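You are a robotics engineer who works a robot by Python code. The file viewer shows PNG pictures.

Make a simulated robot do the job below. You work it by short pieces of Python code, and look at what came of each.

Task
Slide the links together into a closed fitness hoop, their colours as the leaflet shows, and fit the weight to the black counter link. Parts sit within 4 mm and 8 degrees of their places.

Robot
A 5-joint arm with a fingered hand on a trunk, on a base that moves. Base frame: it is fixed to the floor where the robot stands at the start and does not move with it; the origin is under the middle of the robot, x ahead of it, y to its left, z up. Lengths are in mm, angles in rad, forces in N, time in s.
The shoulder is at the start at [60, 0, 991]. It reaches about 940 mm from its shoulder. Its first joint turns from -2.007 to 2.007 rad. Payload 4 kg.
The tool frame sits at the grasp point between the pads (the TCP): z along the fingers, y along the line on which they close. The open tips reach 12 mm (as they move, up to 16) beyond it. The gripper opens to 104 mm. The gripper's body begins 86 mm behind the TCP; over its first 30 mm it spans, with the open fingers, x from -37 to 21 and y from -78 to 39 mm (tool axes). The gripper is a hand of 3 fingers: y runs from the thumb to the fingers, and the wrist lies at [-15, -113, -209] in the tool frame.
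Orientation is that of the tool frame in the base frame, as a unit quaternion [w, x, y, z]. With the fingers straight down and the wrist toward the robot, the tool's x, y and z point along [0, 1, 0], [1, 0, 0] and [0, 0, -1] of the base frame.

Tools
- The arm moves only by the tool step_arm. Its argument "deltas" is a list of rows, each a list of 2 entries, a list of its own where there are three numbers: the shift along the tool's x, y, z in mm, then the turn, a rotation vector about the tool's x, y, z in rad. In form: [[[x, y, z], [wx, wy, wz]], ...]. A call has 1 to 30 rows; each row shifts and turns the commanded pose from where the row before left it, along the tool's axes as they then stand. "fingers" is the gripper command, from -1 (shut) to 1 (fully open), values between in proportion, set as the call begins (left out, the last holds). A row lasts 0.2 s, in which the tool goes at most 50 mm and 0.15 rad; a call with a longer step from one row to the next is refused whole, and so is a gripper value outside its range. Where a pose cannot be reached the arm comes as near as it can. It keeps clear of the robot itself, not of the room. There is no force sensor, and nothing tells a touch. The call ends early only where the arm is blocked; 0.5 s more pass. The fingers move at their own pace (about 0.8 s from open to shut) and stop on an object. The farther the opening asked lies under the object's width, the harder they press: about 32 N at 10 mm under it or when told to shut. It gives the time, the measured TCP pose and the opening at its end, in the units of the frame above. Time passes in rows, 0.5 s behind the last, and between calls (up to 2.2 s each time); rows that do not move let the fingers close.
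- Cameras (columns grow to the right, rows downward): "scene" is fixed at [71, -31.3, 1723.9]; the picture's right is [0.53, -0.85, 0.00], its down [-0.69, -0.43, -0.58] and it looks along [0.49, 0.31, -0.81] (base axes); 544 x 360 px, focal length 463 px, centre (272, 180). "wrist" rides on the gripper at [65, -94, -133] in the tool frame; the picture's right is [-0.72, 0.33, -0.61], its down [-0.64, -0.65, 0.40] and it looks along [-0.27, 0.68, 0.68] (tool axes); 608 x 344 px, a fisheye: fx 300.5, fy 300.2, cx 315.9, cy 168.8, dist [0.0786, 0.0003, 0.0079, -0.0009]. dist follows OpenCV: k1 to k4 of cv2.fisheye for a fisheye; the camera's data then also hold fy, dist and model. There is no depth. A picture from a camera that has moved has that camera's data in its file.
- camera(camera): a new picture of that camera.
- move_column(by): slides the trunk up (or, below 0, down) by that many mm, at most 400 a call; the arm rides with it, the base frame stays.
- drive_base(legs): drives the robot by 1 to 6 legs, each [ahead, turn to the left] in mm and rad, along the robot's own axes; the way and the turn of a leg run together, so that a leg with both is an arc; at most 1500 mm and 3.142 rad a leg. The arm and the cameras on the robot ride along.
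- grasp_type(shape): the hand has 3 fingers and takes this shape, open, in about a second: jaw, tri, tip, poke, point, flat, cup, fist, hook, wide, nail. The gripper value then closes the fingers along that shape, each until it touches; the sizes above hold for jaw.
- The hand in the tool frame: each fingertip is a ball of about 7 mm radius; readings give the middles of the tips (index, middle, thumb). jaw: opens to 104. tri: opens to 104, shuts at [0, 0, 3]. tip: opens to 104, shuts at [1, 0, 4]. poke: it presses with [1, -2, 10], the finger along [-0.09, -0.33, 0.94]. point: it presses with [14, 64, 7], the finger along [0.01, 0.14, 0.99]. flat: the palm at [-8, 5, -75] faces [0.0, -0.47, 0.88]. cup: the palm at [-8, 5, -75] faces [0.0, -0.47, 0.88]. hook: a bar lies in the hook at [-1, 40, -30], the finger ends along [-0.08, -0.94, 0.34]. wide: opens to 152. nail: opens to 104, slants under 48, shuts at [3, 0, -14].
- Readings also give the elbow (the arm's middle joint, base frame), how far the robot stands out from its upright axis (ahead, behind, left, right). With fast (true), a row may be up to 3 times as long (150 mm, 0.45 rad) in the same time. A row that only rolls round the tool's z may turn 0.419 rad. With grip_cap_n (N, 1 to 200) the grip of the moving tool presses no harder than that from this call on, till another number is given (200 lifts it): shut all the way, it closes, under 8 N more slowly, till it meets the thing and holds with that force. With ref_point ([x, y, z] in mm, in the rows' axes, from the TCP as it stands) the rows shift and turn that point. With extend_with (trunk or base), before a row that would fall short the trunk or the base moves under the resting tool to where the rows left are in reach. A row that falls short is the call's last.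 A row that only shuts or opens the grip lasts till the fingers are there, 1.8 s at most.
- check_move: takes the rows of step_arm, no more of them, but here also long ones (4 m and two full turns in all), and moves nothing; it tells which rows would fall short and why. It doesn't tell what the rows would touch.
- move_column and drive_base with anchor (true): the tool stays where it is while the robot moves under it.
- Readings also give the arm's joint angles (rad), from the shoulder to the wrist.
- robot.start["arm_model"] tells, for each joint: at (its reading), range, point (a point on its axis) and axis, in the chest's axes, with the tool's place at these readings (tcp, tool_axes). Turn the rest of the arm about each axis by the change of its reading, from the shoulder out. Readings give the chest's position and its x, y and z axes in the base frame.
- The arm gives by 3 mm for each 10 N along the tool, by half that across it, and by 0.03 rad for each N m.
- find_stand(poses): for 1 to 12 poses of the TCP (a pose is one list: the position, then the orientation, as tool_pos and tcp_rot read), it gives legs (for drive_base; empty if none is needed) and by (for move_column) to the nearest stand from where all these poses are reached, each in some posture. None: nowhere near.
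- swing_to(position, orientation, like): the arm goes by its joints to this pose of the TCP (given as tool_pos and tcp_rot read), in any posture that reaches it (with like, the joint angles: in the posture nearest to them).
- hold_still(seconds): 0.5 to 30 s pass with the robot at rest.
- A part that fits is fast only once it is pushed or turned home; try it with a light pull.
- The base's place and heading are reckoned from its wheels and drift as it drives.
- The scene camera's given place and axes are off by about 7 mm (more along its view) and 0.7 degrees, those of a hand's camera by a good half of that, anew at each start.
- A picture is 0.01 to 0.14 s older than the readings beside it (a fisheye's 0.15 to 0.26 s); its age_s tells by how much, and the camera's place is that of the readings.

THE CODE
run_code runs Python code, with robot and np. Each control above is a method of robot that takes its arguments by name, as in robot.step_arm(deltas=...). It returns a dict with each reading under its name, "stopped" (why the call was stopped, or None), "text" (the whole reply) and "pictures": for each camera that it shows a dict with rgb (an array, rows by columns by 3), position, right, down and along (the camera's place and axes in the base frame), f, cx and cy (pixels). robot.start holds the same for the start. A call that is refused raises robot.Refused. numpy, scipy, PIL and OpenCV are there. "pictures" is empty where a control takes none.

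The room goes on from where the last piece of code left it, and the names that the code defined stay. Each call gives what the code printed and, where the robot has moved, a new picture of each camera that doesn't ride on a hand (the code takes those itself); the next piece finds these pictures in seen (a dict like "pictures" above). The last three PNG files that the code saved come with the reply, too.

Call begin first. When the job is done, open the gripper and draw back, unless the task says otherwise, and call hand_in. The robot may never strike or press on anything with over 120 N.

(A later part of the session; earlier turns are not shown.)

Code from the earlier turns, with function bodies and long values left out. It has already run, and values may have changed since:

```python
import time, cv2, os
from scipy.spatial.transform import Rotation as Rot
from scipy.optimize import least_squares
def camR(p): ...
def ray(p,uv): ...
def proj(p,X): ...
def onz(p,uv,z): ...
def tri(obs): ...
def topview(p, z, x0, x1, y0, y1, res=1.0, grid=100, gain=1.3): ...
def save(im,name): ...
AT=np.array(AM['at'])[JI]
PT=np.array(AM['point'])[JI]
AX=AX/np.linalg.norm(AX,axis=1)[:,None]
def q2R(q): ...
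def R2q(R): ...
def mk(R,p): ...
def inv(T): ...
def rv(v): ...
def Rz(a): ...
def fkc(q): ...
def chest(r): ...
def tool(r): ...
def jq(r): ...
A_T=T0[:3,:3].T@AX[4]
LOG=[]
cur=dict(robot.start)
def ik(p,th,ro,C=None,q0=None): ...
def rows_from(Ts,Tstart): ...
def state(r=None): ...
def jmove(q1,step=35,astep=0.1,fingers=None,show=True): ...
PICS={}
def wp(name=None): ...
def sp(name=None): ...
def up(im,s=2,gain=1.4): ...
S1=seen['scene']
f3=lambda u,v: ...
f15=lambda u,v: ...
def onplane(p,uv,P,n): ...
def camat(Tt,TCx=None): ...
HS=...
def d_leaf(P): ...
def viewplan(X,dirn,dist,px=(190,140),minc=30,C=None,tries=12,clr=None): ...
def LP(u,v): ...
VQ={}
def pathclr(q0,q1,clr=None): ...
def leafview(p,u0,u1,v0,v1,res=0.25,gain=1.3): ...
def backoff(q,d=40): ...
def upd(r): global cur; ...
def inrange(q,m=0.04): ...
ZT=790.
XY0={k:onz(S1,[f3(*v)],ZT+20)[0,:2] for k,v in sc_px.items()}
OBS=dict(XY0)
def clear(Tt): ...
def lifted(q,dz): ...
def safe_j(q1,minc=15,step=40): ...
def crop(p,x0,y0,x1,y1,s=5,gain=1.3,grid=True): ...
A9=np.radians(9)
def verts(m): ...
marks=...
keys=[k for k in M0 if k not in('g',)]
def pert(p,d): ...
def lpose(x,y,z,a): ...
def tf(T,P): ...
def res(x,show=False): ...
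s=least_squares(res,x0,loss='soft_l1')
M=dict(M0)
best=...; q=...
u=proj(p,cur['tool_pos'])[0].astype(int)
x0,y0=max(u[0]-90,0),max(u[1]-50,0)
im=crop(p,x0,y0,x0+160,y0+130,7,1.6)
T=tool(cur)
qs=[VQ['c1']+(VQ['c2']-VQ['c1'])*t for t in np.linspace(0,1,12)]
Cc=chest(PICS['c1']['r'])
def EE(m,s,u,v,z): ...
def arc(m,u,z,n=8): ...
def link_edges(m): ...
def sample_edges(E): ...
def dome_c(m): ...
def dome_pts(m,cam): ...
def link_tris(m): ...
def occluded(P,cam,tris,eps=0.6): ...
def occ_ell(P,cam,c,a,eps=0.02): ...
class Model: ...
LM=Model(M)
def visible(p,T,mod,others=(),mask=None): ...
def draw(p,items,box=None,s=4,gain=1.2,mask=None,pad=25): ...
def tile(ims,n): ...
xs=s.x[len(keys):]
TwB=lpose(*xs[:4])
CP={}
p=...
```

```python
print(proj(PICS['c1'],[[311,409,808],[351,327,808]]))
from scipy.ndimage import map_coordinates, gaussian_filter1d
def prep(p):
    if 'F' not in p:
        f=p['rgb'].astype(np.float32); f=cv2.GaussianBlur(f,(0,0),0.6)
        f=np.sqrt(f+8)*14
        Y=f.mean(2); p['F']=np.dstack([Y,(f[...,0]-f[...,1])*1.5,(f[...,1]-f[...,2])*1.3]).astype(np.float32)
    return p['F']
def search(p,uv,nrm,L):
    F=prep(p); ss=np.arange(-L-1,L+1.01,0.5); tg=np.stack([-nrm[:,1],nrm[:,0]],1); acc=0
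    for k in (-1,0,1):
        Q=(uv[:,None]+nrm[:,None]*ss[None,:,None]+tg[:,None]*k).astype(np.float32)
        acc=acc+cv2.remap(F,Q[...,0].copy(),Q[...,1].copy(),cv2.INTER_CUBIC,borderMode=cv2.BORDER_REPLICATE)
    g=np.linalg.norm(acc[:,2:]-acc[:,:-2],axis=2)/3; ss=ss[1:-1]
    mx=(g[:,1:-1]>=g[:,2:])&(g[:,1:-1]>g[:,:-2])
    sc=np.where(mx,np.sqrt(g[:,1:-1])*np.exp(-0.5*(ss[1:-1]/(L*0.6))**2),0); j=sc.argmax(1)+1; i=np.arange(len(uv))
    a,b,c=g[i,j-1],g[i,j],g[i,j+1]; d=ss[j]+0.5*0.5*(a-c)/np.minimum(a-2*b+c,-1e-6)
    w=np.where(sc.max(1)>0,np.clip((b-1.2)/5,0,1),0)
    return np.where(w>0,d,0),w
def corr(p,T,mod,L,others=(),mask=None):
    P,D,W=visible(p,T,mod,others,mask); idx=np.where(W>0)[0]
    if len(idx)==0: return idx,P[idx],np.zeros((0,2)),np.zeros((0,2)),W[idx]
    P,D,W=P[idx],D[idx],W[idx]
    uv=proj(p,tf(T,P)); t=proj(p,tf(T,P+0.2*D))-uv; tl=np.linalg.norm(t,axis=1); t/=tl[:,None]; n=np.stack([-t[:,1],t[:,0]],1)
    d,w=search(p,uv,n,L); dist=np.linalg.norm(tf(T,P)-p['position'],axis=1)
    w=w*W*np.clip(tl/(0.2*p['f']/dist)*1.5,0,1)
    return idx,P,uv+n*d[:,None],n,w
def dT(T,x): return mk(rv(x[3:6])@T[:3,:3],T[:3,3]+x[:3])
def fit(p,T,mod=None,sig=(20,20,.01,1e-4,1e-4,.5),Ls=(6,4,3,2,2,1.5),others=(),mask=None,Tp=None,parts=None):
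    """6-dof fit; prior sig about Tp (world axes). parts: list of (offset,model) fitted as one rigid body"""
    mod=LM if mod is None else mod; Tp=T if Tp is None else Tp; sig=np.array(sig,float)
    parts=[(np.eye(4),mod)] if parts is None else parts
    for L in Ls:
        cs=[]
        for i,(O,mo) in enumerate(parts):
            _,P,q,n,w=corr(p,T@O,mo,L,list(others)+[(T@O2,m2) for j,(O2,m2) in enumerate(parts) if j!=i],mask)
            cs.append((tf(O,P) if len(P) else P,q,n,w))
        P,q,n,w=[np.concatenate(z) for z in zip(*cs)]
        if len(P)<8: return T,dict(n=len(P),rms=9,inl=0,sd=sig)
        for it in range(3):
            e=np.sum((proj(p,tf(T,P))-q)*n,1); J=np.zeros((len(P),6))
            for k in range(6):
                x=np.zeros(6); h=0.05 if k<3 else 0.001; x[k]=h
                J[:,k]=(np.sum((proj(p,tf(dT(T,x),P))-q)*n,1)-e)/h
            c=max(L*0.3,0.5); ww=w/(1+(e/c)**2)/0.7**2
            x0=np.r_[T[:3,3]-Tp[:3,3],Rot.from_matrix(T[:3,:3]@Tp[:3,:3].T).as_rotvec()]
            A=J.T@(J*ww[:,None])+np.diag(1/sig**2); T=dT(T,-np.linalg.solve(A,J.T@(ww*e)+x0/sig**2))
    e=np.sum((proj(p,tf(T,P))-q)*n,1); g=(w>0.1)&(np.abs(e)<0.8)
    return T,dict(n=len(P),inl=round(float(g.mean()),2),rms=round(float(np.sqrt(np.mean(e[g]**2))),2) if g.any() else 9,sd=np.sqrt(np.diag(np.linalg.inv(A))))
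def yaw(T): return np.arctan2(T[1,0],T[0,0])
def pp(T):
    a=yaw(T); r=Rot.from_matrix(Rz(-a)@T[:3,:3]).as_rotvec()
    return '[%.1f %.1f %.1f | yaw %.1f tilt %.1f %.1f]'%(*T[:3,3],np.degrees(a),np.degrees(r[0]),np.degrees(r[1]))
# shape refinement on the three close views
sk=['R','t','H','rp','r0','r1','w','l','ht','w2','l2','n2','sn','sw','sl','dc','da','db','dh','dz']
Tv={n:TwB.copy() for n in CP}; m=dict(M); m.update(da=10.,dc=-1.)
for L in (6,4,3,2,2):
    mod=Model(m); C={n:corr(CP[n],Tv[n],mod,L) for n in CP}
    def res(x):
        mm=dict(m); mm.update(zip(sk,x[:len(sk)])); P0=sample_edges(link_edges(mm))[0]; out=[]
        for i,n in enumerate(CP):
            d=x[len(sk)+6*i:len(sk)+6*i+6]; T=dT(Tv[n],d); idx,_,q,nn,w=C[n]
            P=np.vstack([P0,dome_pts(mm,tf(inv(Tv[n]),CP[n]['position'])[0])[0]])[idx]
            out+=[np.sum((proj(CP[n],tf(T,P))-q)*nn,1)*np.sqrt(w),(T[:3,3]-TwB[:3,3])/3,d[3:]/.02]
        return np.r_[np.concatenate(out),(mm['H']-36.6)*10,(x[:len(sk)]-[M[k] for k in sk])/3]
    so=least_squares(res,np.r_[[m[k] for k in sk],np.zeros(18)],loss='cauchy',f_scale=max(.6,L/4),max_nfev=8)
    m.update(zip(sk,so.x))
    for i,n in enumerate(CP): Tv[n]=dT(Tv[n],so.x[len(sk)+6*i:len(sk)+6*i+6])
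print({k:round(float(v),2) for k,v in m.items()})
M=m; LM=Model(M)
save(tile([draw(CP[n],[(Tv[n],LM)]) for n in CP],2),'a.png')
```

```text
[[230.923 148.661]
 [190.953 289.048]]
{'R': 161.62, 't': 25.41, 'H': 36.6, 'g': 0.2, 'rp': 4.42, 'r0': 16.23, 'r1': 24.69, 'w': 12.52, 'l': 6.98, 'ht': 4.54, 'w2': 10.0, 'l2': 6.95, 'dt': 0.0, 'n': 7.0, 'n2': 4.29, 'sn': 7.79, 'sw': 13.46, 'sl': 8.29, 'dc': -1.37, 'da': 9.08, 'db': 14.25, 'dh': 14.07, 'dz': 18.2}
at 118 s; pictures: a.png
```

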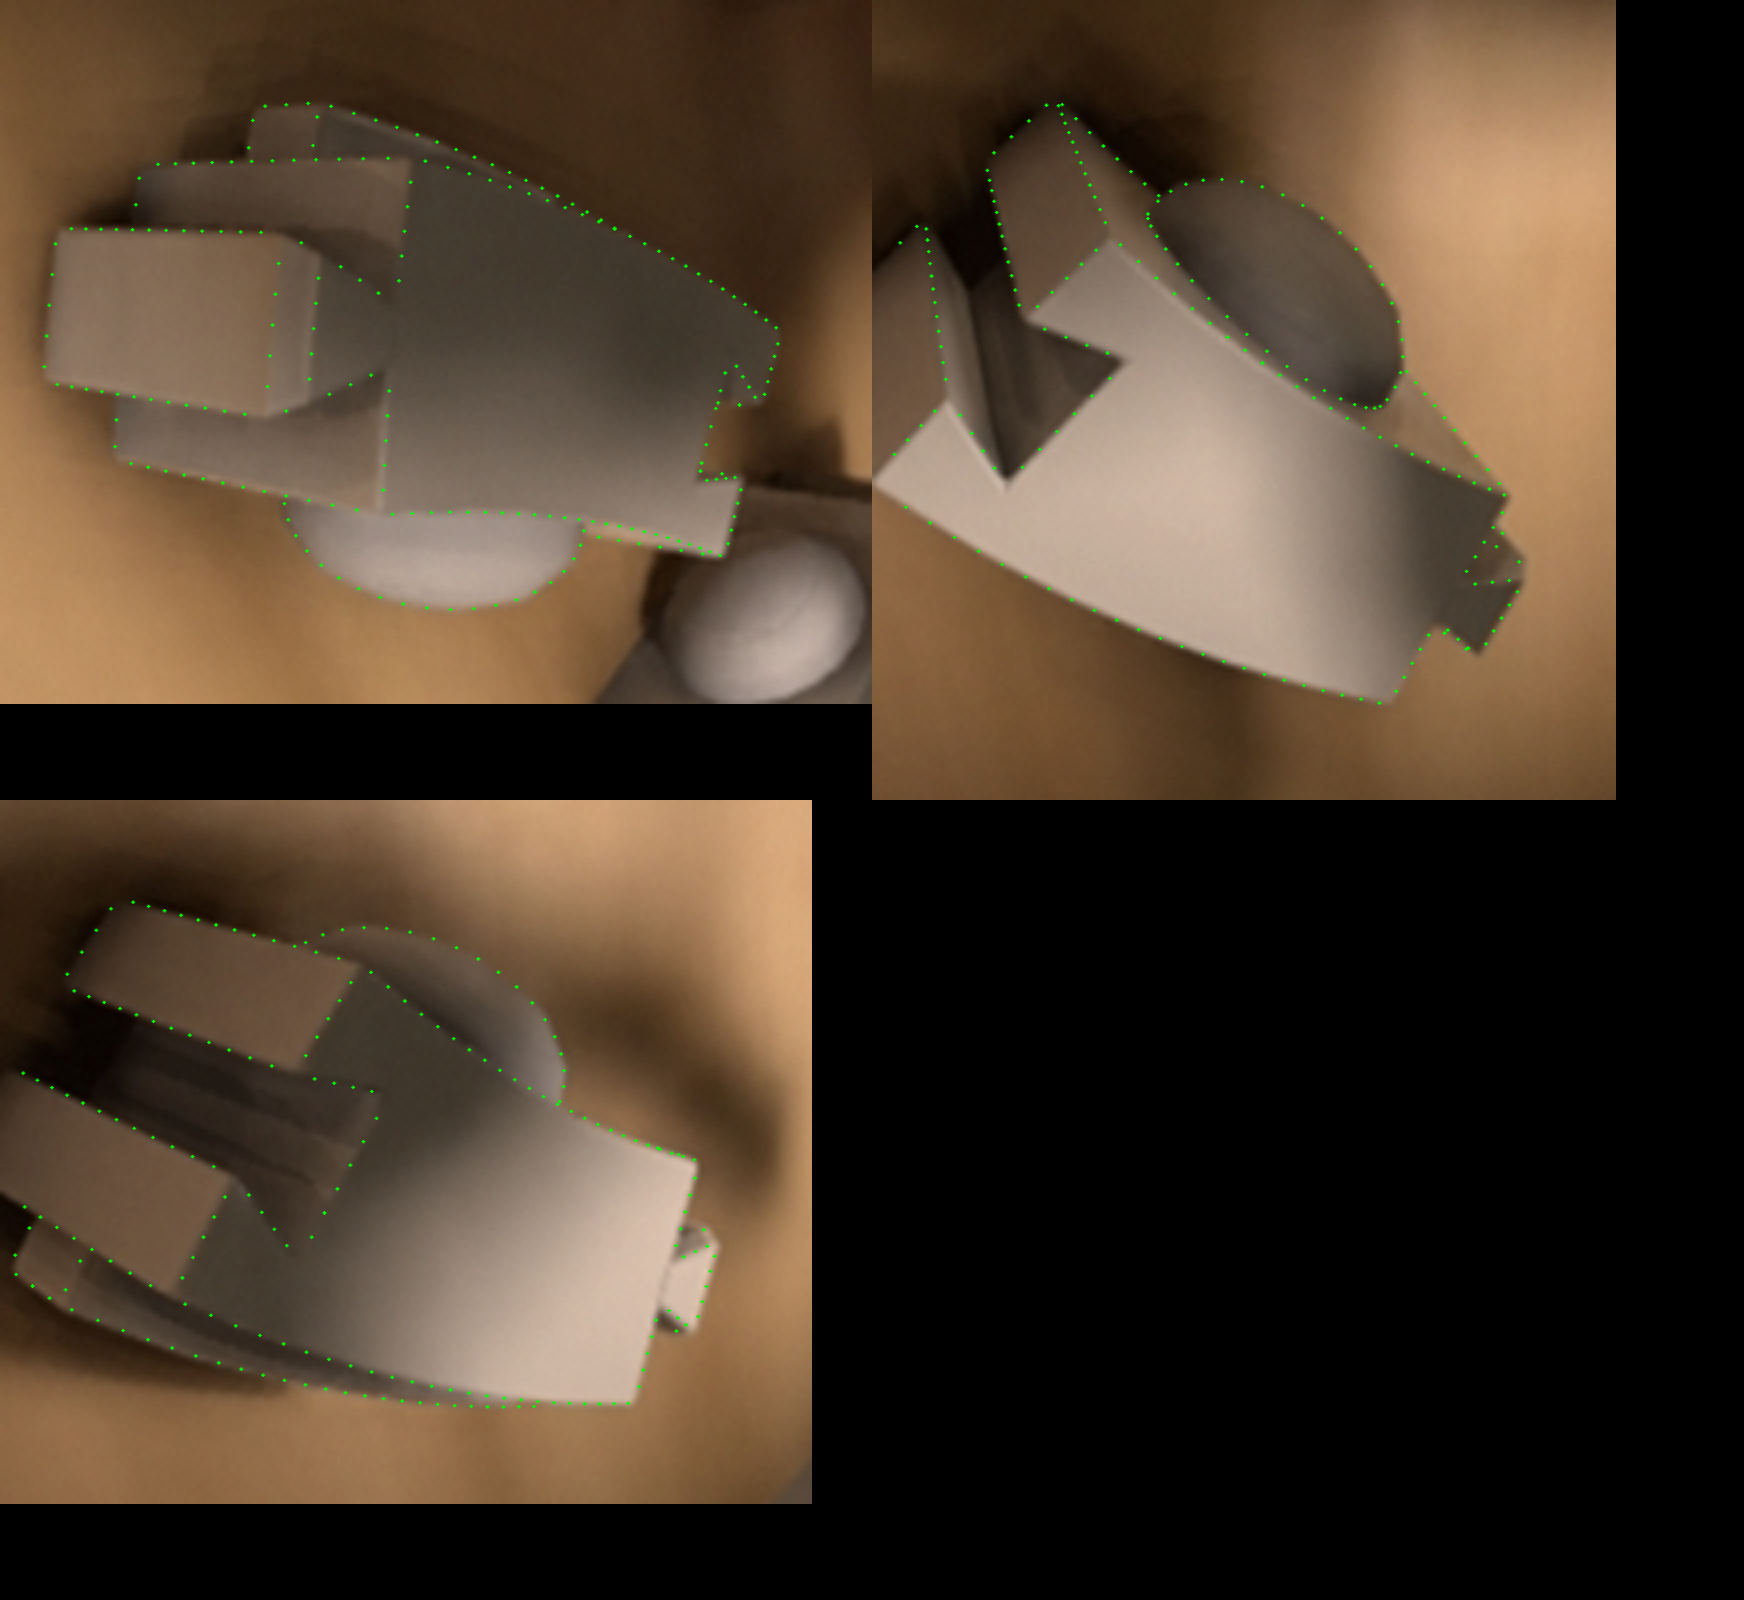

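```python
print(onz(PICS['c1'],[(200,235)],806))
l0=[l for l in LOG if l['time_s']<=75][-1]; q0=jq(l0); q1=VQ['c1']; Cc=chest(l0)
for t in np.linspace(0.75,1,6):
    T=Cc@fkc(q0+(q1-q0)*t); P=tf(T,HS[:,:3]); print(round(t,2),'idx',P[0].round(),'mid',P[1].round(),'thumb',P[2].round(),'cam',P[11].round(),'wr',P[10].round(),'knuck',P[3].round())
p=PICS['c1']; save(up(p['rgb'],2),'a.png')
```

```text
[[335.302 353.998 806.   ]]
0.75 idx [503. 336. 905.] mid [516. 328. 913.] thumb [460. 226. 887.] cam [323. 234. 956.] wr [ 330.  189. 1058.] knuck [489. 337. 935.]
0.8 idx [472. 362. 896.] mid [485. 356. 905.] thumb [441. 248. 879.] cam [301. 244. 942.] wr [ 308.  201. 1045.] knuck [457. 362. 926.]
0.85 idx [439. 384. 888.] mid [452. 380. 898.] thumb [419. 268. 872.] cam [278. 251. 929.] wr [ 284.  211. 1033.] knuck [422. 383. 918.]
0.9 idx [404. 404. 882.] mid [418. 401. 892.] thumb [397. 286. 866.] cam [255. 256. 917.] wr [ 261.  218. 1022.] knuck [387. 402. 910.]
0.95 idx [369. 420. 876.] mid [382. 418. 887.] thumb [373. 302. 861.] cam [233. 259. 906.] wr [ 237.  222. 1012.] knuck [350. 416. 904.]
1.0 idx [333. 432. 871.] mid [345. 432. 883.] thumb [349. 315. 858.] cam [211. 260. 896.] wr [ 213.  224. 1002.] knuck [313. 427. 898.]
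at 118 s; pictures: a.png
```

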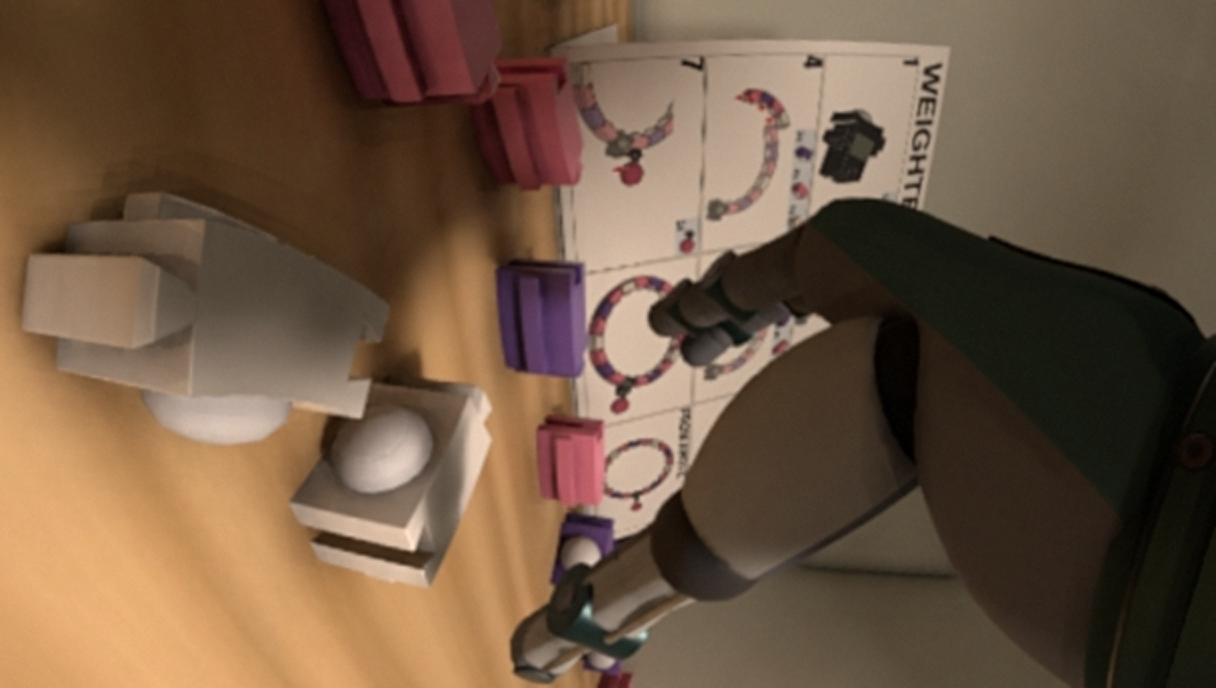

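```python
def handmask(p):
    f=p['rgb'].astype(float); h,w=f.shape[:2]
    table=(f[...,0]-f[...,2]>55)&(f[...,0]>130)
    m=np.zeros((h,w),np.uint8); roi=np.zeros((h,w),np.uint8)
    cv2.fillPoly(roi,[np.array([(255,344),(255,230),(285,165),(395,90),(440,90),(608,150),(608,344)])],1)
    m=((~table)&(roi>0)).astype(np.uint8)
    cv2.fillPoly(m,[np.array([(345,262),(365,205),(415,165),(405,115),(430,102),(608,170),(608,344),(420,344),(400,290),(350,300)])],1)
    m=cv2.morphologyEx(m,cv2.MORPH_CLOSE,np.ones((5,5),np.uint8))
    return m>0
HM={g:handmask(PICS['g%.1f'%g]) for g in [0.3,0.0,-0.2,-0.4,-0.7,-1]}
def getmask(p):
    w=p['r']['grip_width']; g=w/52-1
    ks=sorted(HM,key=lambda k:abs(k-g))[:2]; m=HM[ks[0]]|HM[ks[1]]
    if g>0.35:
        m=m.astype(np.uint8); cv2.fillPoly(m,[np.array([(318,150),(400,105),(420,160),(345,195)])],1); cv2.fillPoly(m,[np.array([(245,344),(255,300),(340,240),(380,300),(330,344)])],1)
    return cv2.dilate(m.astype(np.uint8),np.ones((7,7),np.uint8))>0
def gradmaps(p,sg):
    k='G%g'%sg
    if k not in p:
        F=cv2.GaussianBlur(prep(p),(0,0),0.6); gx=cv2.Sobel(F,cv2.CV_32F,1,0)/8; gy=cv2.Sobel(F,cv2.CV_32F,0,1)/8
        out=[]
        for a in np.arange(12)*np.pi/12:
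            g=np.linalg.norm(gx*np.cos(a)+gy*np.sin(a),axis=2); o=np.linalg.norm(-gx*np.sin(a)+gy*np.cos(a),axis=2)
            g=np.tanh(np.maximum(g-0.7*o-0.6,0)/4).astype(np.float32); out.append(cv2.GaussianBlur(g,(0,0),sg))
        p[k]=np.array(out)
    return p[k]
def coarse(p,T,mod=None,rad=15,step=2.,yaws=(0,),mask=None,others=(),sg=1.2,top=4):
    mod=LM if mod is None else mod; G=gradmaps(p,sg); h,w=G.shape[1:]; out=[]
    g=np.arange(-rad,rad+.01,step); dx,dy=[a.ravel() for a in np.meshgrid(g,g)]
    for a in yaws:
        Ta=mk(Rz(a)@T[:3,:3],T[:3,3]); P,D,W=visible(p,Ta,mod,others,mask); ok=W>0
        if ok.sum()<15: continue
        Pw=tf(Ta,P[ok]); uv=proj(p,Pw); t=proj(p,tf(Ta,P[ok]+.2*D[ok]))-uv; b=np.round((np.arctan2(t[:,1],t[:,0])+np.pi/2)/(np.pi/12)).astype(int)%12
        Jx=proj(p,Pw+[1,0,0])-uv; Jy=proj(p,Pw+[0,1,0])-uv
        U=uv[None]+dx[:,None,None]*Jx[None]+dy[:,None,None]*Jy[None]
        s=(G[b[None],np.clip(U[...,1].round().astype(int),0,h-1),np.clip(U[...,0].round().astype(int),0,w-1)]*W[ok]).sum(1)/W[ok].sum()
        j=s.argmax(); out.append((s[j],mk(Ta[:3,:3],Ta[:3,3]+[dx[j],dy[j],0])))
    out.sort(key=lambda x:-x[0]); return out[:top]
def score(p,T,mod=None,mask=None,others=()):
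    o=coarse(p,T,mod,0,1,(0,),mask,others,0.5); return o[0][0] if o else 0
def find(p,T,mod=None,rad=15,yr=np.pi,mask=None,others=(),sig=(20,20,1.5,.005,.005,.5),top=4):
    ys=np.arange(-yr,yr+1e-6,np.radians(7.5)) if yr>0.1 else np.array([-yr,0,yr])
    best=None
    for s_,Tc in coarse(p,T,mod,rad,2. if rad>5 else 1.,ys,mask,others,top=top):
        Tf,inf=fit(p,Tc,mod,sig=sig,Ls=(3,2.5,2,1.5),mask=mask,others=others); inf['sc']=round(float(score(p,Tf,mod,mask,others)),2)
        if best is None or inf['sc']>best[1]['sc']: best=(Tf,inf)
    return best if best else (T,dict(n=0,inl=0,rms=9,sc=0))
ZT=785.
p=PICS['g0.0']; t0=time.time(); mk_=getmask(p)
T,inf=find(p,lpose(*XY0['wA'],ZT,0),rad=20,mask=mk_,sig=(20,20,10,.01,.01,.5)); print(pp(T),inf,time.time()-t0)
im=p['rgb'].copy(); im[mk_]=im[mk_]*0.6+np.array([0,0,100])
save(draw(p,[(T,LM)],s=6,gain=1),'a.png'); save(up(im,1.5,1),'b.png')
```

```text
[356.4 330.6 788.7 | yaw 5.0 tilt 0.1 -0.5] {'n': 208, 'inl': 0.77, 'rms': 0.32, 'sd': array([0.267, 0.302, 0.918, 0.009, 0.007, 0.005]), 'sc': 0.81} 0.9818079471588135
at 118 s; pictures: a.png, b.png
```

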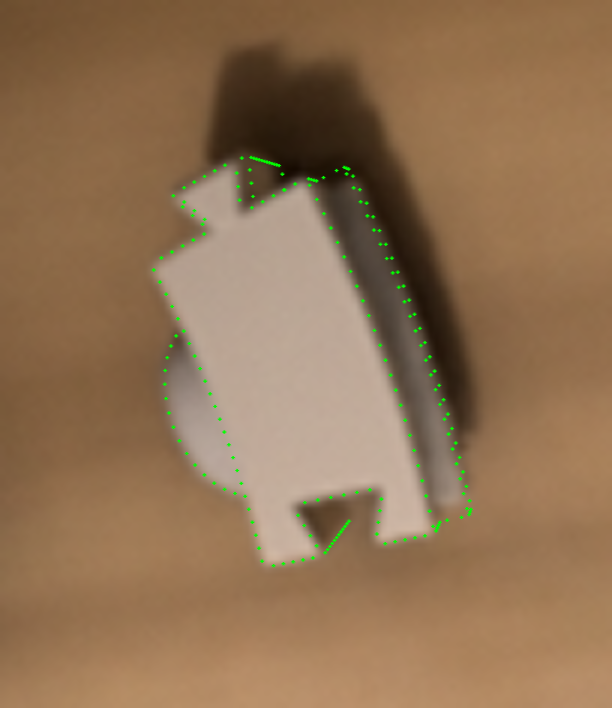

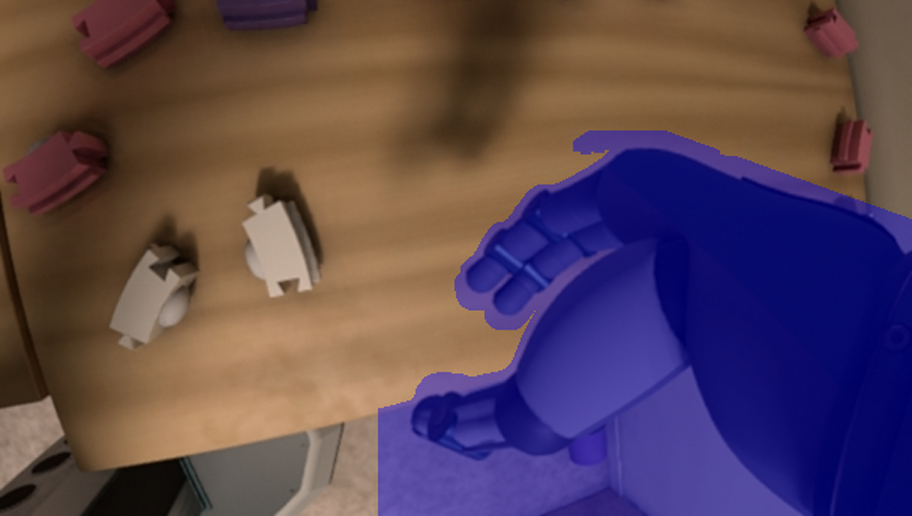

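```python
SG=np.arctan2(A_T[1],A_T[2])
R0=np.array([[0,1,0],[np.cos(SG),0,-np.sin(SG)],[-np.sin(SG),0,-np.cos(SG)]]).T
def wrap(a): return (a+np.pi)%(2*np.pi)-np.pi
def ik6(T,C=None,q0=None):
    C=chest(cur) if C is None else C
    Tc=inv(C)@T
    if q0 is None:
        a=Tc[:3,:3]@A_T; w=tf(Tc,[-15.1,-113.5,-209.2])[0]; psi=np.arctan2(w[1],w[0]-60)
        th=np.arctan2(a[0]*np.cos(psi)+a[1]*np.sin(psi),-a[2])
        r=np.hypot(w[0]-60,w[1]); D=np.hypot(r,w[2]); l1,l2=341.3,356.6
        q4=np.arccos(np.clip((D*D-l1*l1-l2*l2)/(2*l1*l2),-1,.999)); q2=np.arctan2(r,w[2])-np.arctan2(l2*np.sin(q4),l1+l2*np.cos(q4))
        q0=np.array([-psi,q2-0.11,q4+.21,np.pi-th-q2-q4-.1,0.]) if False else np.array([-psi,q2,q4,np.pi-th-q2-q4,0.])
        Rr=Tc[:3,:3]@fkc(q0)[:3,:3].T; ax=fkc(q0)[:3,:3]@A_T; q0[4]=Rot.from_matrix(Rr).as_rotvec()@ax
    def res(q):
        F=fkc(q); return np.r_[F[:3,3]-Tc[:3,3],Rot.from_matrix(F[:3,:3]@Tc[:3,:3].T).as_rotvec()*40]
    s=least_squares(res,q0,method='lm'); return s.x,np.linalg.norm(s.fun[:3]),np.linalg.norm(s.fun[3:])/40
def spose(p,az): return mk(Rz(az)@R0,p)
def azof(T): return np.arctan2(-T[0,0],T[1,0])
def jointpts(q,C=None):
    C=chest(cur) if C is None else C; T=np.eye(4); out=[]
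    for i in range(5):
        out.append(tf(C@T,PT[i])[0]); R=rv(AX[i]*(q[i]-AT[i])); T=T@mk(R,PT[i]-R@PT[i])
    return np.array(out)
print(np.linalg.norm(PT[2]-PT[1]),np.linalg.norm(PT[3]-PT[2]),np.arctan2(*(PT[2]-PT[1])[[0,2]]),np.arctan2(*(PT[3]-PT[2])[[0,2]]),AT)
for az in (0,1,2,3,-1,-2): print(az,ik6(spose([350,330,900],az)))
```

```text
341.3458217116477 356.58316000618976 0.4848736173776767 1.7526815793789932 [-0.002  0.375  1.482  0.638  0.002]
0 (array([-0.767,  0.477,  1.939,  0.726,  0.768]), np.float64(1.9257695458663288e-11), np.float64(1.526630628092405e-05))
1 (array([-0.828,  0.529,  1.848,  0.765, -0.172]), np.float64(4.472695796208984e-12), np.float64(1.5128158028486808e-05))
2 (array([-0.904,  0.511,  1.88 ,  0.751, -1.096]), np.float64(2.4102346941372935e-11), np.float64(1.5402695825854637e-05))
3 (array([-0.936,  0.436,  2.008,  0.698, -2.064]), np.float64(2.7438065684785938e-11), np.float64(1.5886864151059087e-05))
-1 (array([-0.776,  0.397,  2.073,  0.671,  1.776]), np.float64(3.1676527504912855e-11), np.float64(1.574675007965353e-05))
-2 (array([-0.859,  0.365,  2.126,  0.65 ,  2.859]), np.float64(9.579929160902228e-12), np.float64(1.6139910001191255e-05))
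at 118 s; pictures: none, as the robot has not moved
```

```python
CMD=None
def plan_line(T1,Ts,step=40,astep=0.14,q0=None):
    C=chest(cur)
    qa,_,_=ik6(Ts,q0=jq(cur) if q0 is None else q0); qb,ep,ea=ik6(T1)
    if ep>0.5 or not inrange(qb,0.015): raise Exception('unreachable %s %s %s'%(qb,ep,ea))
    tha,thb=np.pi-qa[1:4].sum(),np.pi-qb[1:4].sum(); aza,azb=-qa[0]-qa[4],-qb[0]-qb[4]
    pa,pb=Ts[:3,3],T1[:3,3]
    n=max(1,int(np.ceil(max(np.linalg.norm(pb-pa)/step,np.hypot(azb-aza,thb-tha)/astep)-1e-6)))
    out=[]; qs=[]; q=qa
    for i in range(1,n+1):
        f=i/n; p=pa+(pb-pa)*f; th=tha+(thb-tha)*f; az=aza+(azb-aza)*f
        for it in range(3): q,ok=ik(p,th,-q[0]-az,C,q)
        if i==n: q=qb
        if not inrange(q,0.005) or np.linalg.norm((C@fkc(q))[:3,3]-p)>0.6: raise Exception('path out of range %d %s'%(i,q))
        out.append(C@fkc(q)); qs.append(q)
    return out,qs
def run_poses(Ts,Tstart,**kw):
    global CMD
    rows=rows_from(Ts,Tstart)
    for i in range(0,len(rows),30):
        r=upd(robot.step_arm(deltas=rows[i:i+30],**kw))
        if r['stopped']: CMD=None; raise Exception('stopped: %s'%r['stopped'])
    CMD=Ts[-1]; return r
def smove(Ts,step=40,astep=0.14,start=None,wait=0,**kw):
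    Ts=[Ts] if isinstance(Ts,np.ndarray) else Ts
    S=tool(cur) if start is None else start; allT=[]; Tp=S; q=None
    for T in Ts:
        o,qs=plan_line(T,Tp,step,astep,q); allT+=o; Tp=o[-1]; q=qs[-1]
    allT+=[Tp]*wait
    return run_poses(allT,S,**kw)
def err(T):
    Tm=tool(cur); return np.r_[Tm[:3,3]-T[:3,3],np.degrees(Rot.from_matrix(Tm[:3,:3]@T[:3,:3].T).as_rotvec())].round(2)
q,ok=ik([520,200,1050],0.5,0); assert inrange(q); jmove(q,step=45,astep=.14,fingers=0.0)
smove(spose([380,300,ZT+130],0.6)); 
CAL=[]
rng=np.random.default_rng(1)
for i,az in enumerate([0.6,-0.2,-1.0,-1.7,-0.6,0.3,1.2,2.0,2.8,3.4,2.4,1.5]):
    c=np.array([310,328,0.]); off=Rz(az)@np.array([rng.uniform(10,60),rng.uniform(-70,-10),0])
    T=spose(c+off+[0,0,ZT+rng.uniform(90,130)],az)
    smove(T,wait=2); p=wp(); CAL.append(p); print(err(T))
save(tile([p['rgb'] for p in CAL],3),'a.png')
```

```text
n 19 err [-1.  -0.  -0.7] [ 0.001 -0.001  0.   ]
[-1.8  -0.39 -0.47  0.12 -0.01  0.19]
[-1.4   2.58  0.87  0.2  -0.23 -0.17]
[-0.02 -0.01 -1.18  0.01  0.15 -0.19]
[-0.85 -0.31  0.27 -0.19  0.13  0.19]
[-0.25  0.39  0.07  0.14 -0.2  -0.03]
[ 0.47 -0.77  0.18 -0.03  0.02  0.14]
[ 0.52 -0.34  1.09  0.01  0.12 -0.18]
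[ 0.72  1.04 -0.73  0.    0.07 -0.03]
[-0.25 -1.94 -1.15  0.19 -0.08  0.24]
[-0.22  0.64  0.4  -0.02  0.02 -0.17]
[ 1.41  2.12 -1.44 -0.53  0.14 -0.  ]
[-1.89 -2.26  0.81  0.13 -0.12 -0.26]
at 145 s; pictures: scene, a.png
```

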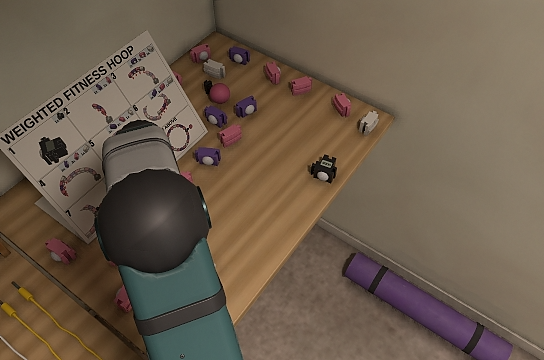

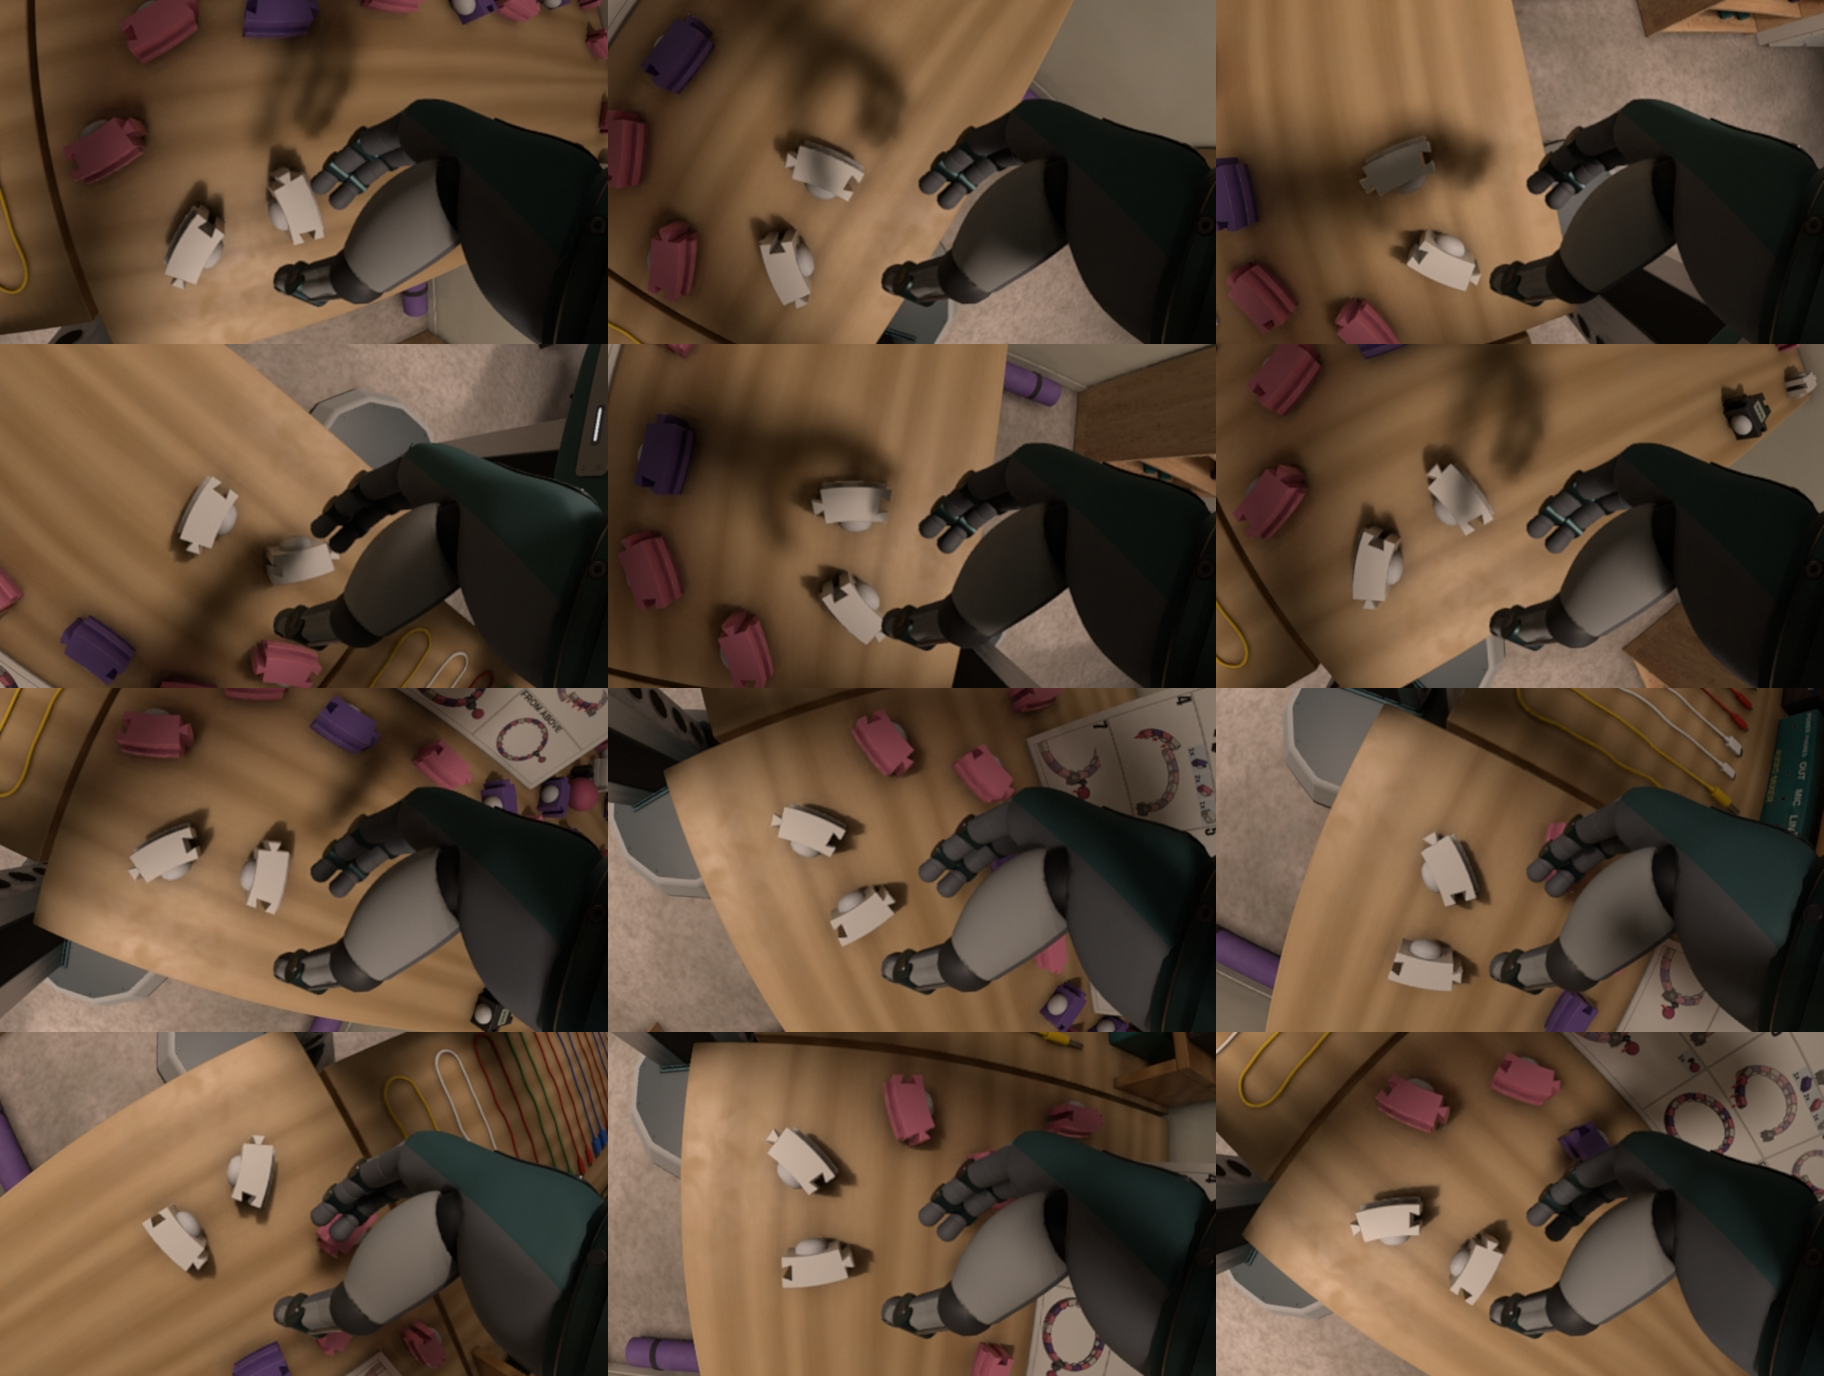

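```python
A=np.max([p['rgb'][...,0].astype(int)-p['rgb'][...,2] for p in CAL],0)
HS0=(A<45); HS0[:,:255]=False; HS0[:95]=False
HS0=cv2.morphologyEx(HS0.astype(np.uint8),cv2.MORPH_OPEN,np.ones((3,3),np.uint8))
n,lab=cv2.connectedComponents(HS0); HS0=(lab==lab[250,500]).astype(np.uint8); HS0[:,:345]=0
cv2.fillPoly(HS0,[np.array([(395,115),(430,100),(608,165),(608,344),(500,344),(460,260),(440,170)])],1)
CAM0=camat(np.eye(4))
def getmask(p,dil=3):
    m=HS0.copy(); ft=np.array(p['r']['fingertips']); u=proj(CAM0,ft); w=p['r']['grip_width']
    L=lambda a,b,r: cv2.line(m,tuple(int(x) for x in a),tuple(int(x) for x in b),1,int(2*r))
    dip=proj(CAM0,ft[:2]+[0,13,-12]); pip=proj(CAM0,ft[:2]+[0,22,-40])
    for i,k in enumerate([(405,125),(410,150)]): L(u[i],dip[i],12); L(dip[i],pip[i],14); L(pip[i],k,16)
    ip=proj(CAM0,ft[2]+[0,-5,-19])[0]; mc=proj(CAM0,[0,ft[2,1]*0.55-18,-43])[0]
    L(u[2],ip,15); L(ip,mc,21); L(mc,(400,235),30)
    return cv2.dilate(m,np.ones((2*dil+1,2*dil+1),np.uint8))>0
ims=[]
for p in [PICS['g0.3'],PICS['g-0.2'],PICS['g-0.7'],PICS['look35']]:
    im=up(p['rgb'],1,1.3); cs,_=cv2.findContours(getmask(p).astype(np.uint8),0,1); cv2.drawContours(im,cs,-1,(0,255,0)); ims.append(im)
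save(tile(ims,2),'a.png')
LK={'wA':lpose(356.4,330.6,ZT,np.radians(5)),'wB':lpose(263,325.4,ZT,2.328)}
for k in ['pC','pB','vA']:
    p=CAL[4] if k!='pC' else CAL[6]
    if k=='pB': p=CAL[4]
    LK[k],inf=find(p,lpose(*XY0[k],ZT,0),rad=18,mask=getmask(p),sig=(20,20,3,.005,.005,.5)); print(k,pp(LK[k]),inf)
OB=[]
for i,p in enumerate(CAL):
    mk_=getmask(p)
    for k,T in LK.items():
        u=proj(p,tf(T,[0,0,20]))[0]
        if not(40<u[0]<420 and 30<u[1]<315) or mk_[int(u[1]),int(u[0])]: continue
        Tf,inf=find(p,T,rad=8,yr=0.03,mask=mk_,sig=(20,20,5,.01,.01,.5),top=1)
        if inf['sc']>0.55: 
            _,P,q,n,w=corr(p,Tf,LM,1.5,(),mk_); OB.append((i,k,P,q,n,w))
        if k[0]=='w': print(i,k,pp(Tf),inf['sc'],inf['inl'])
print(len(OB))
```

```text
pC [218.6 416.3 787.5 | yaw -76.2 tilt 0.1 -0.0] {'n': 242, 'inl': 0.67, 'rms': 0.38, 'sd': array([0.339, 0.25 , 0.796, 0.005, 0.005, 0.005]), 'sc': 0.68}
pB [277.4 493.8 788.0 | yaw -69.1 tilt 0.2 0.2] {'n': 216, 'inl': 0.73, 'rms': 0.36, 'sd': array([0.262, 0.437, 0.641, 0.004, 0.004, 0.006]), 'sc': 0.69}
vA [370.2 486.9 786.8 | yaw -97.5 tilt 0.1 0.1] {'n': 216, 'inl': 0.75, 'rms': 0.36, 'sd': array([0.174, 0.405, 0.639, 0.004, 0.005, 0.006]), 'sc': 0.7}
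0 wA [352.4 332.4 786.5 | yaw 4.8 tilt 0.2 0.2] 0.77 0.71
0 wB [265.4 328.0 786.0 | yaw 133.8 tilt -0.3 -0.5] 0.79 0.81
1 wA [353.4 327.2 787.1 | yaw 5.1 tilt 0.1 -0.6] 0.79 0.85
1 wB [265.8 321.9 785.8 | yaw 133.7 tilt -0.0 -0.0] 0.78 0.88
2 wA [350.8 325.8 787.1 | yaw 5.5 tilt -0.4 -0.3] 0.63 0.68
2 wB [263.4 321.0 787.5 | yaw 133.3 tilt 0.3 -0.2] 0.83 0.86
3 wA [348.0 327.5 787.4 | yaw 5.0 tilt 0.2 -0.4] 0.83 0.76
3 wB [260.5 323.0 786.3 | yaw 133.4 tilt -0.1 0.1] 0.66 0.82
4 wA [350.9 328.4 787.6 | yaw 6.1 tilt 0.1 -0.3] 0.71 0.75
4 wB [263.6 322.1 786.9 | yaw 134.5 tilt 0.0 0.3] 0.81 0.74
5 wA [353.3 328.0 789.0 | yaw 5.8 tilt 0.2 -0.4] 0.75 0.82
5 wB [265.9 321.8 787.6 | yaw 134.5 tilt 0.1 -0.2] 0.76 0.79
6 wA [352.9 333.0 790.7 | yaw 5.5 tilt -0.0 -0.0] 0.81 0.71
6 wB [266.2 327.1 788.3 | yaw 134.3 tilt -0.1 -0.3] 0.79 0.86
7 wA [351.3 335.3 787.5 | yaw 5.9 tilt 0.3 0.2] 0.83 0.83
7 wB [264.6 329.7 788.8 | yaw 134.3 tilt 0.1 -0.4] 0.74 0.76
8 wA [346.3 334.4 786.7 | yaw 5.9 tilt 0.6 -0.2] 0.84 0.77
8 wB [259.0 328.5 787.9 | yaw 134.3 tilt -0.2 -0.6] 0.79 0.71
9 wA [348.0 331.7 787.0 | yaw 5.3 tilt 0.4 0.2] 0.82 0.79
9 wB [261.2 327.1 788.4 | yaw 133.7 tilt -0.1 -0.8] 0.81 0.79
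10 wA [350.5 333.0 786.2 | yaw 4.8 tilt 0.0 -0.0] 0.82 0.73
10 wB [263.4 329.0 787.2 | yaw 133.3 tilt 0.2 -0.3] 0.77 0.69
11 wA [351.4 333.1 787.1 | yaw 4.6 tilt 0.4 -0.0] 0.78 0.77
11 wB [264.5 329.6 787.7 | yaw 133.4 tilt -0.3 -0.2] 0.71 0.71
42
at 145 s; pictures: a.png
```

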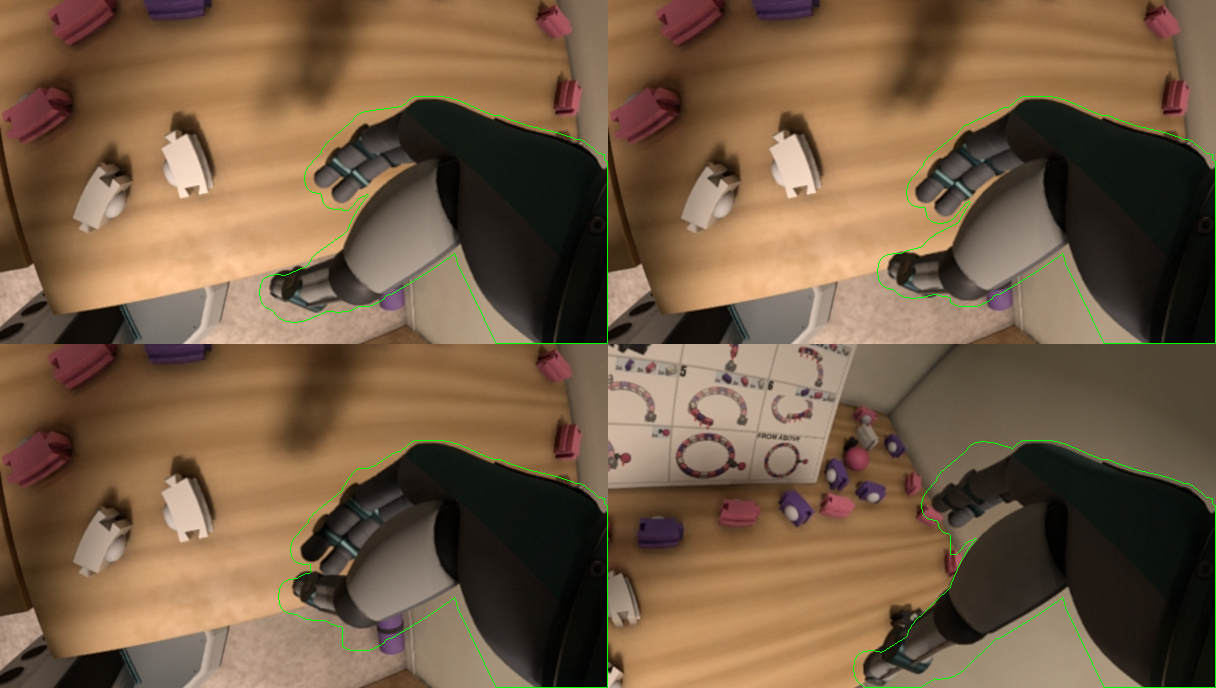

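```python
def camT(p): return mk(camR(p),p['position'])
def withT(p,T):
    c=dict(p); c['position']=T[:3,3]; c['right'],c['down'],c['along']=T[:3,:3].T; return c
def X6(x): return mk(rv(x[3:6]),x[:3])
# nominal mount = mean over all pictures at rest
Ms=[inv(tool(p['r']))@camT(p) for p in CAL]
TC=mk(Rot.from_matrix([m_[:3,:3] for m_ in Ms]).mean().as_matrix(),np.mean([m_[:3,3] for m_ in Ms],0)); print(TC, np.std([m_[:3,3] for m_ in Ms],0))
ks=list(LK)
def bres(x,src,sp_,sr_):
    he=X6(x[:6]); z,sc=x[6:8]; out=[]
    Tl={k:lpose(x[8+3*j],x[9+3*j],z,x[10+3*j]) for j,k in enumerate(ks)}; d=x[8+3*len(ks):].reshape(-1,6)
    cs=[withT(p,dT(src(p),d[i])@TC@he) for i,p in enumerate(CAL)]
    for i,k,P,q,n,w in OB: out.append(np.sum((proj(cs[i],tf(Tl[k],P*sc))-q)*n,1)*np.sqrt(w)/0.8)
    e=np.concatenate(out); e=np.sign(e)*np.sqrt(np.log1p(e*e))
    return np.r_[e,(d/([sp_]*3+[sr_]*3)).ravel(),x[:3]/3,x[3:6]/.006]
SRC=dict(cam=lambda p:camT(p)@inv(TC),tool=lambda p:tool(p['r']),fk=lambda p:chest(p['r'])@fkc(jq(p['r'])))
x0=np.r_[np.zeros(6),787,1,np.concatenate([[LK[k][0,3],LK[k][1,3],yaw(LK[k])] for k in ks]),np.zeros(6*len(CAL))]
BS={}
for nm,src in SRC.items():
    t0=time.time(); so=least_squares(bres,x0,args=(src,0.7,0.003),max_nfev=15,x_scale='jac'); x0=so.x; BS[nm]=so.x; d=so.x[8+3*len(ks):].reshape(-1,6)
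    sd=np.sqrt(np.diag(np.linalg.inv(so.jac.T@so.jac)))
    print(nm,so.cost.round(1),'he',so.x[:3],np.degrees(so.x[3:6]),'z,scale',so.x[6:8],'sd',sd[:8],'view sd',d[:,:3].std(0),np.degrees(d[:,3:].std(0)),time.time()-t0)
```

```text
[[  -0.719   -0.641   -0.269   65.216]
 [   0.326   -0.653    0.684  -94.243]
 [  -0.614    0.404    0.678 -132.977]
 [   0.       0.       0.       1.   ]] [1.304 1.057 0.619]
cam 1013.6 he [-2.165 -1.023 -0.763] [-0.162 -0.203  0.162] z,scale [777.633   1.036] sd [0.962 0.557 2.86  0.002 0.001 0.005 3.862 0.009] view sd [0.717 0.745 0.599] [0.073 0.077 0.424] 6.249976396560669
tool 1010.2 he [-2.295 -0.99  -0.479] [-0.066 -0.18  -0.141] z,scale [777.683   1.034] sd [0.961 0.554 2.858 0.002 0.001 0.005 3.842 0.009] view sd [0.534 0.683 0.604] [0.065 0.086 0.428] 6.059208869934082
fk 1001.8 he [-2.299 -1.029 -0.648] [-0.067 -0.206 -0.069] z,scale [777.143   1.037] sd [0.962 0.555 2.86  0.002 0.001 0.005 3.846 0.009] view sd [0.702 0.553 0.446] [0.07  0.082 0.398] 8.091853618621826
at 145 s; pictures: none, as the robot has not moved
```

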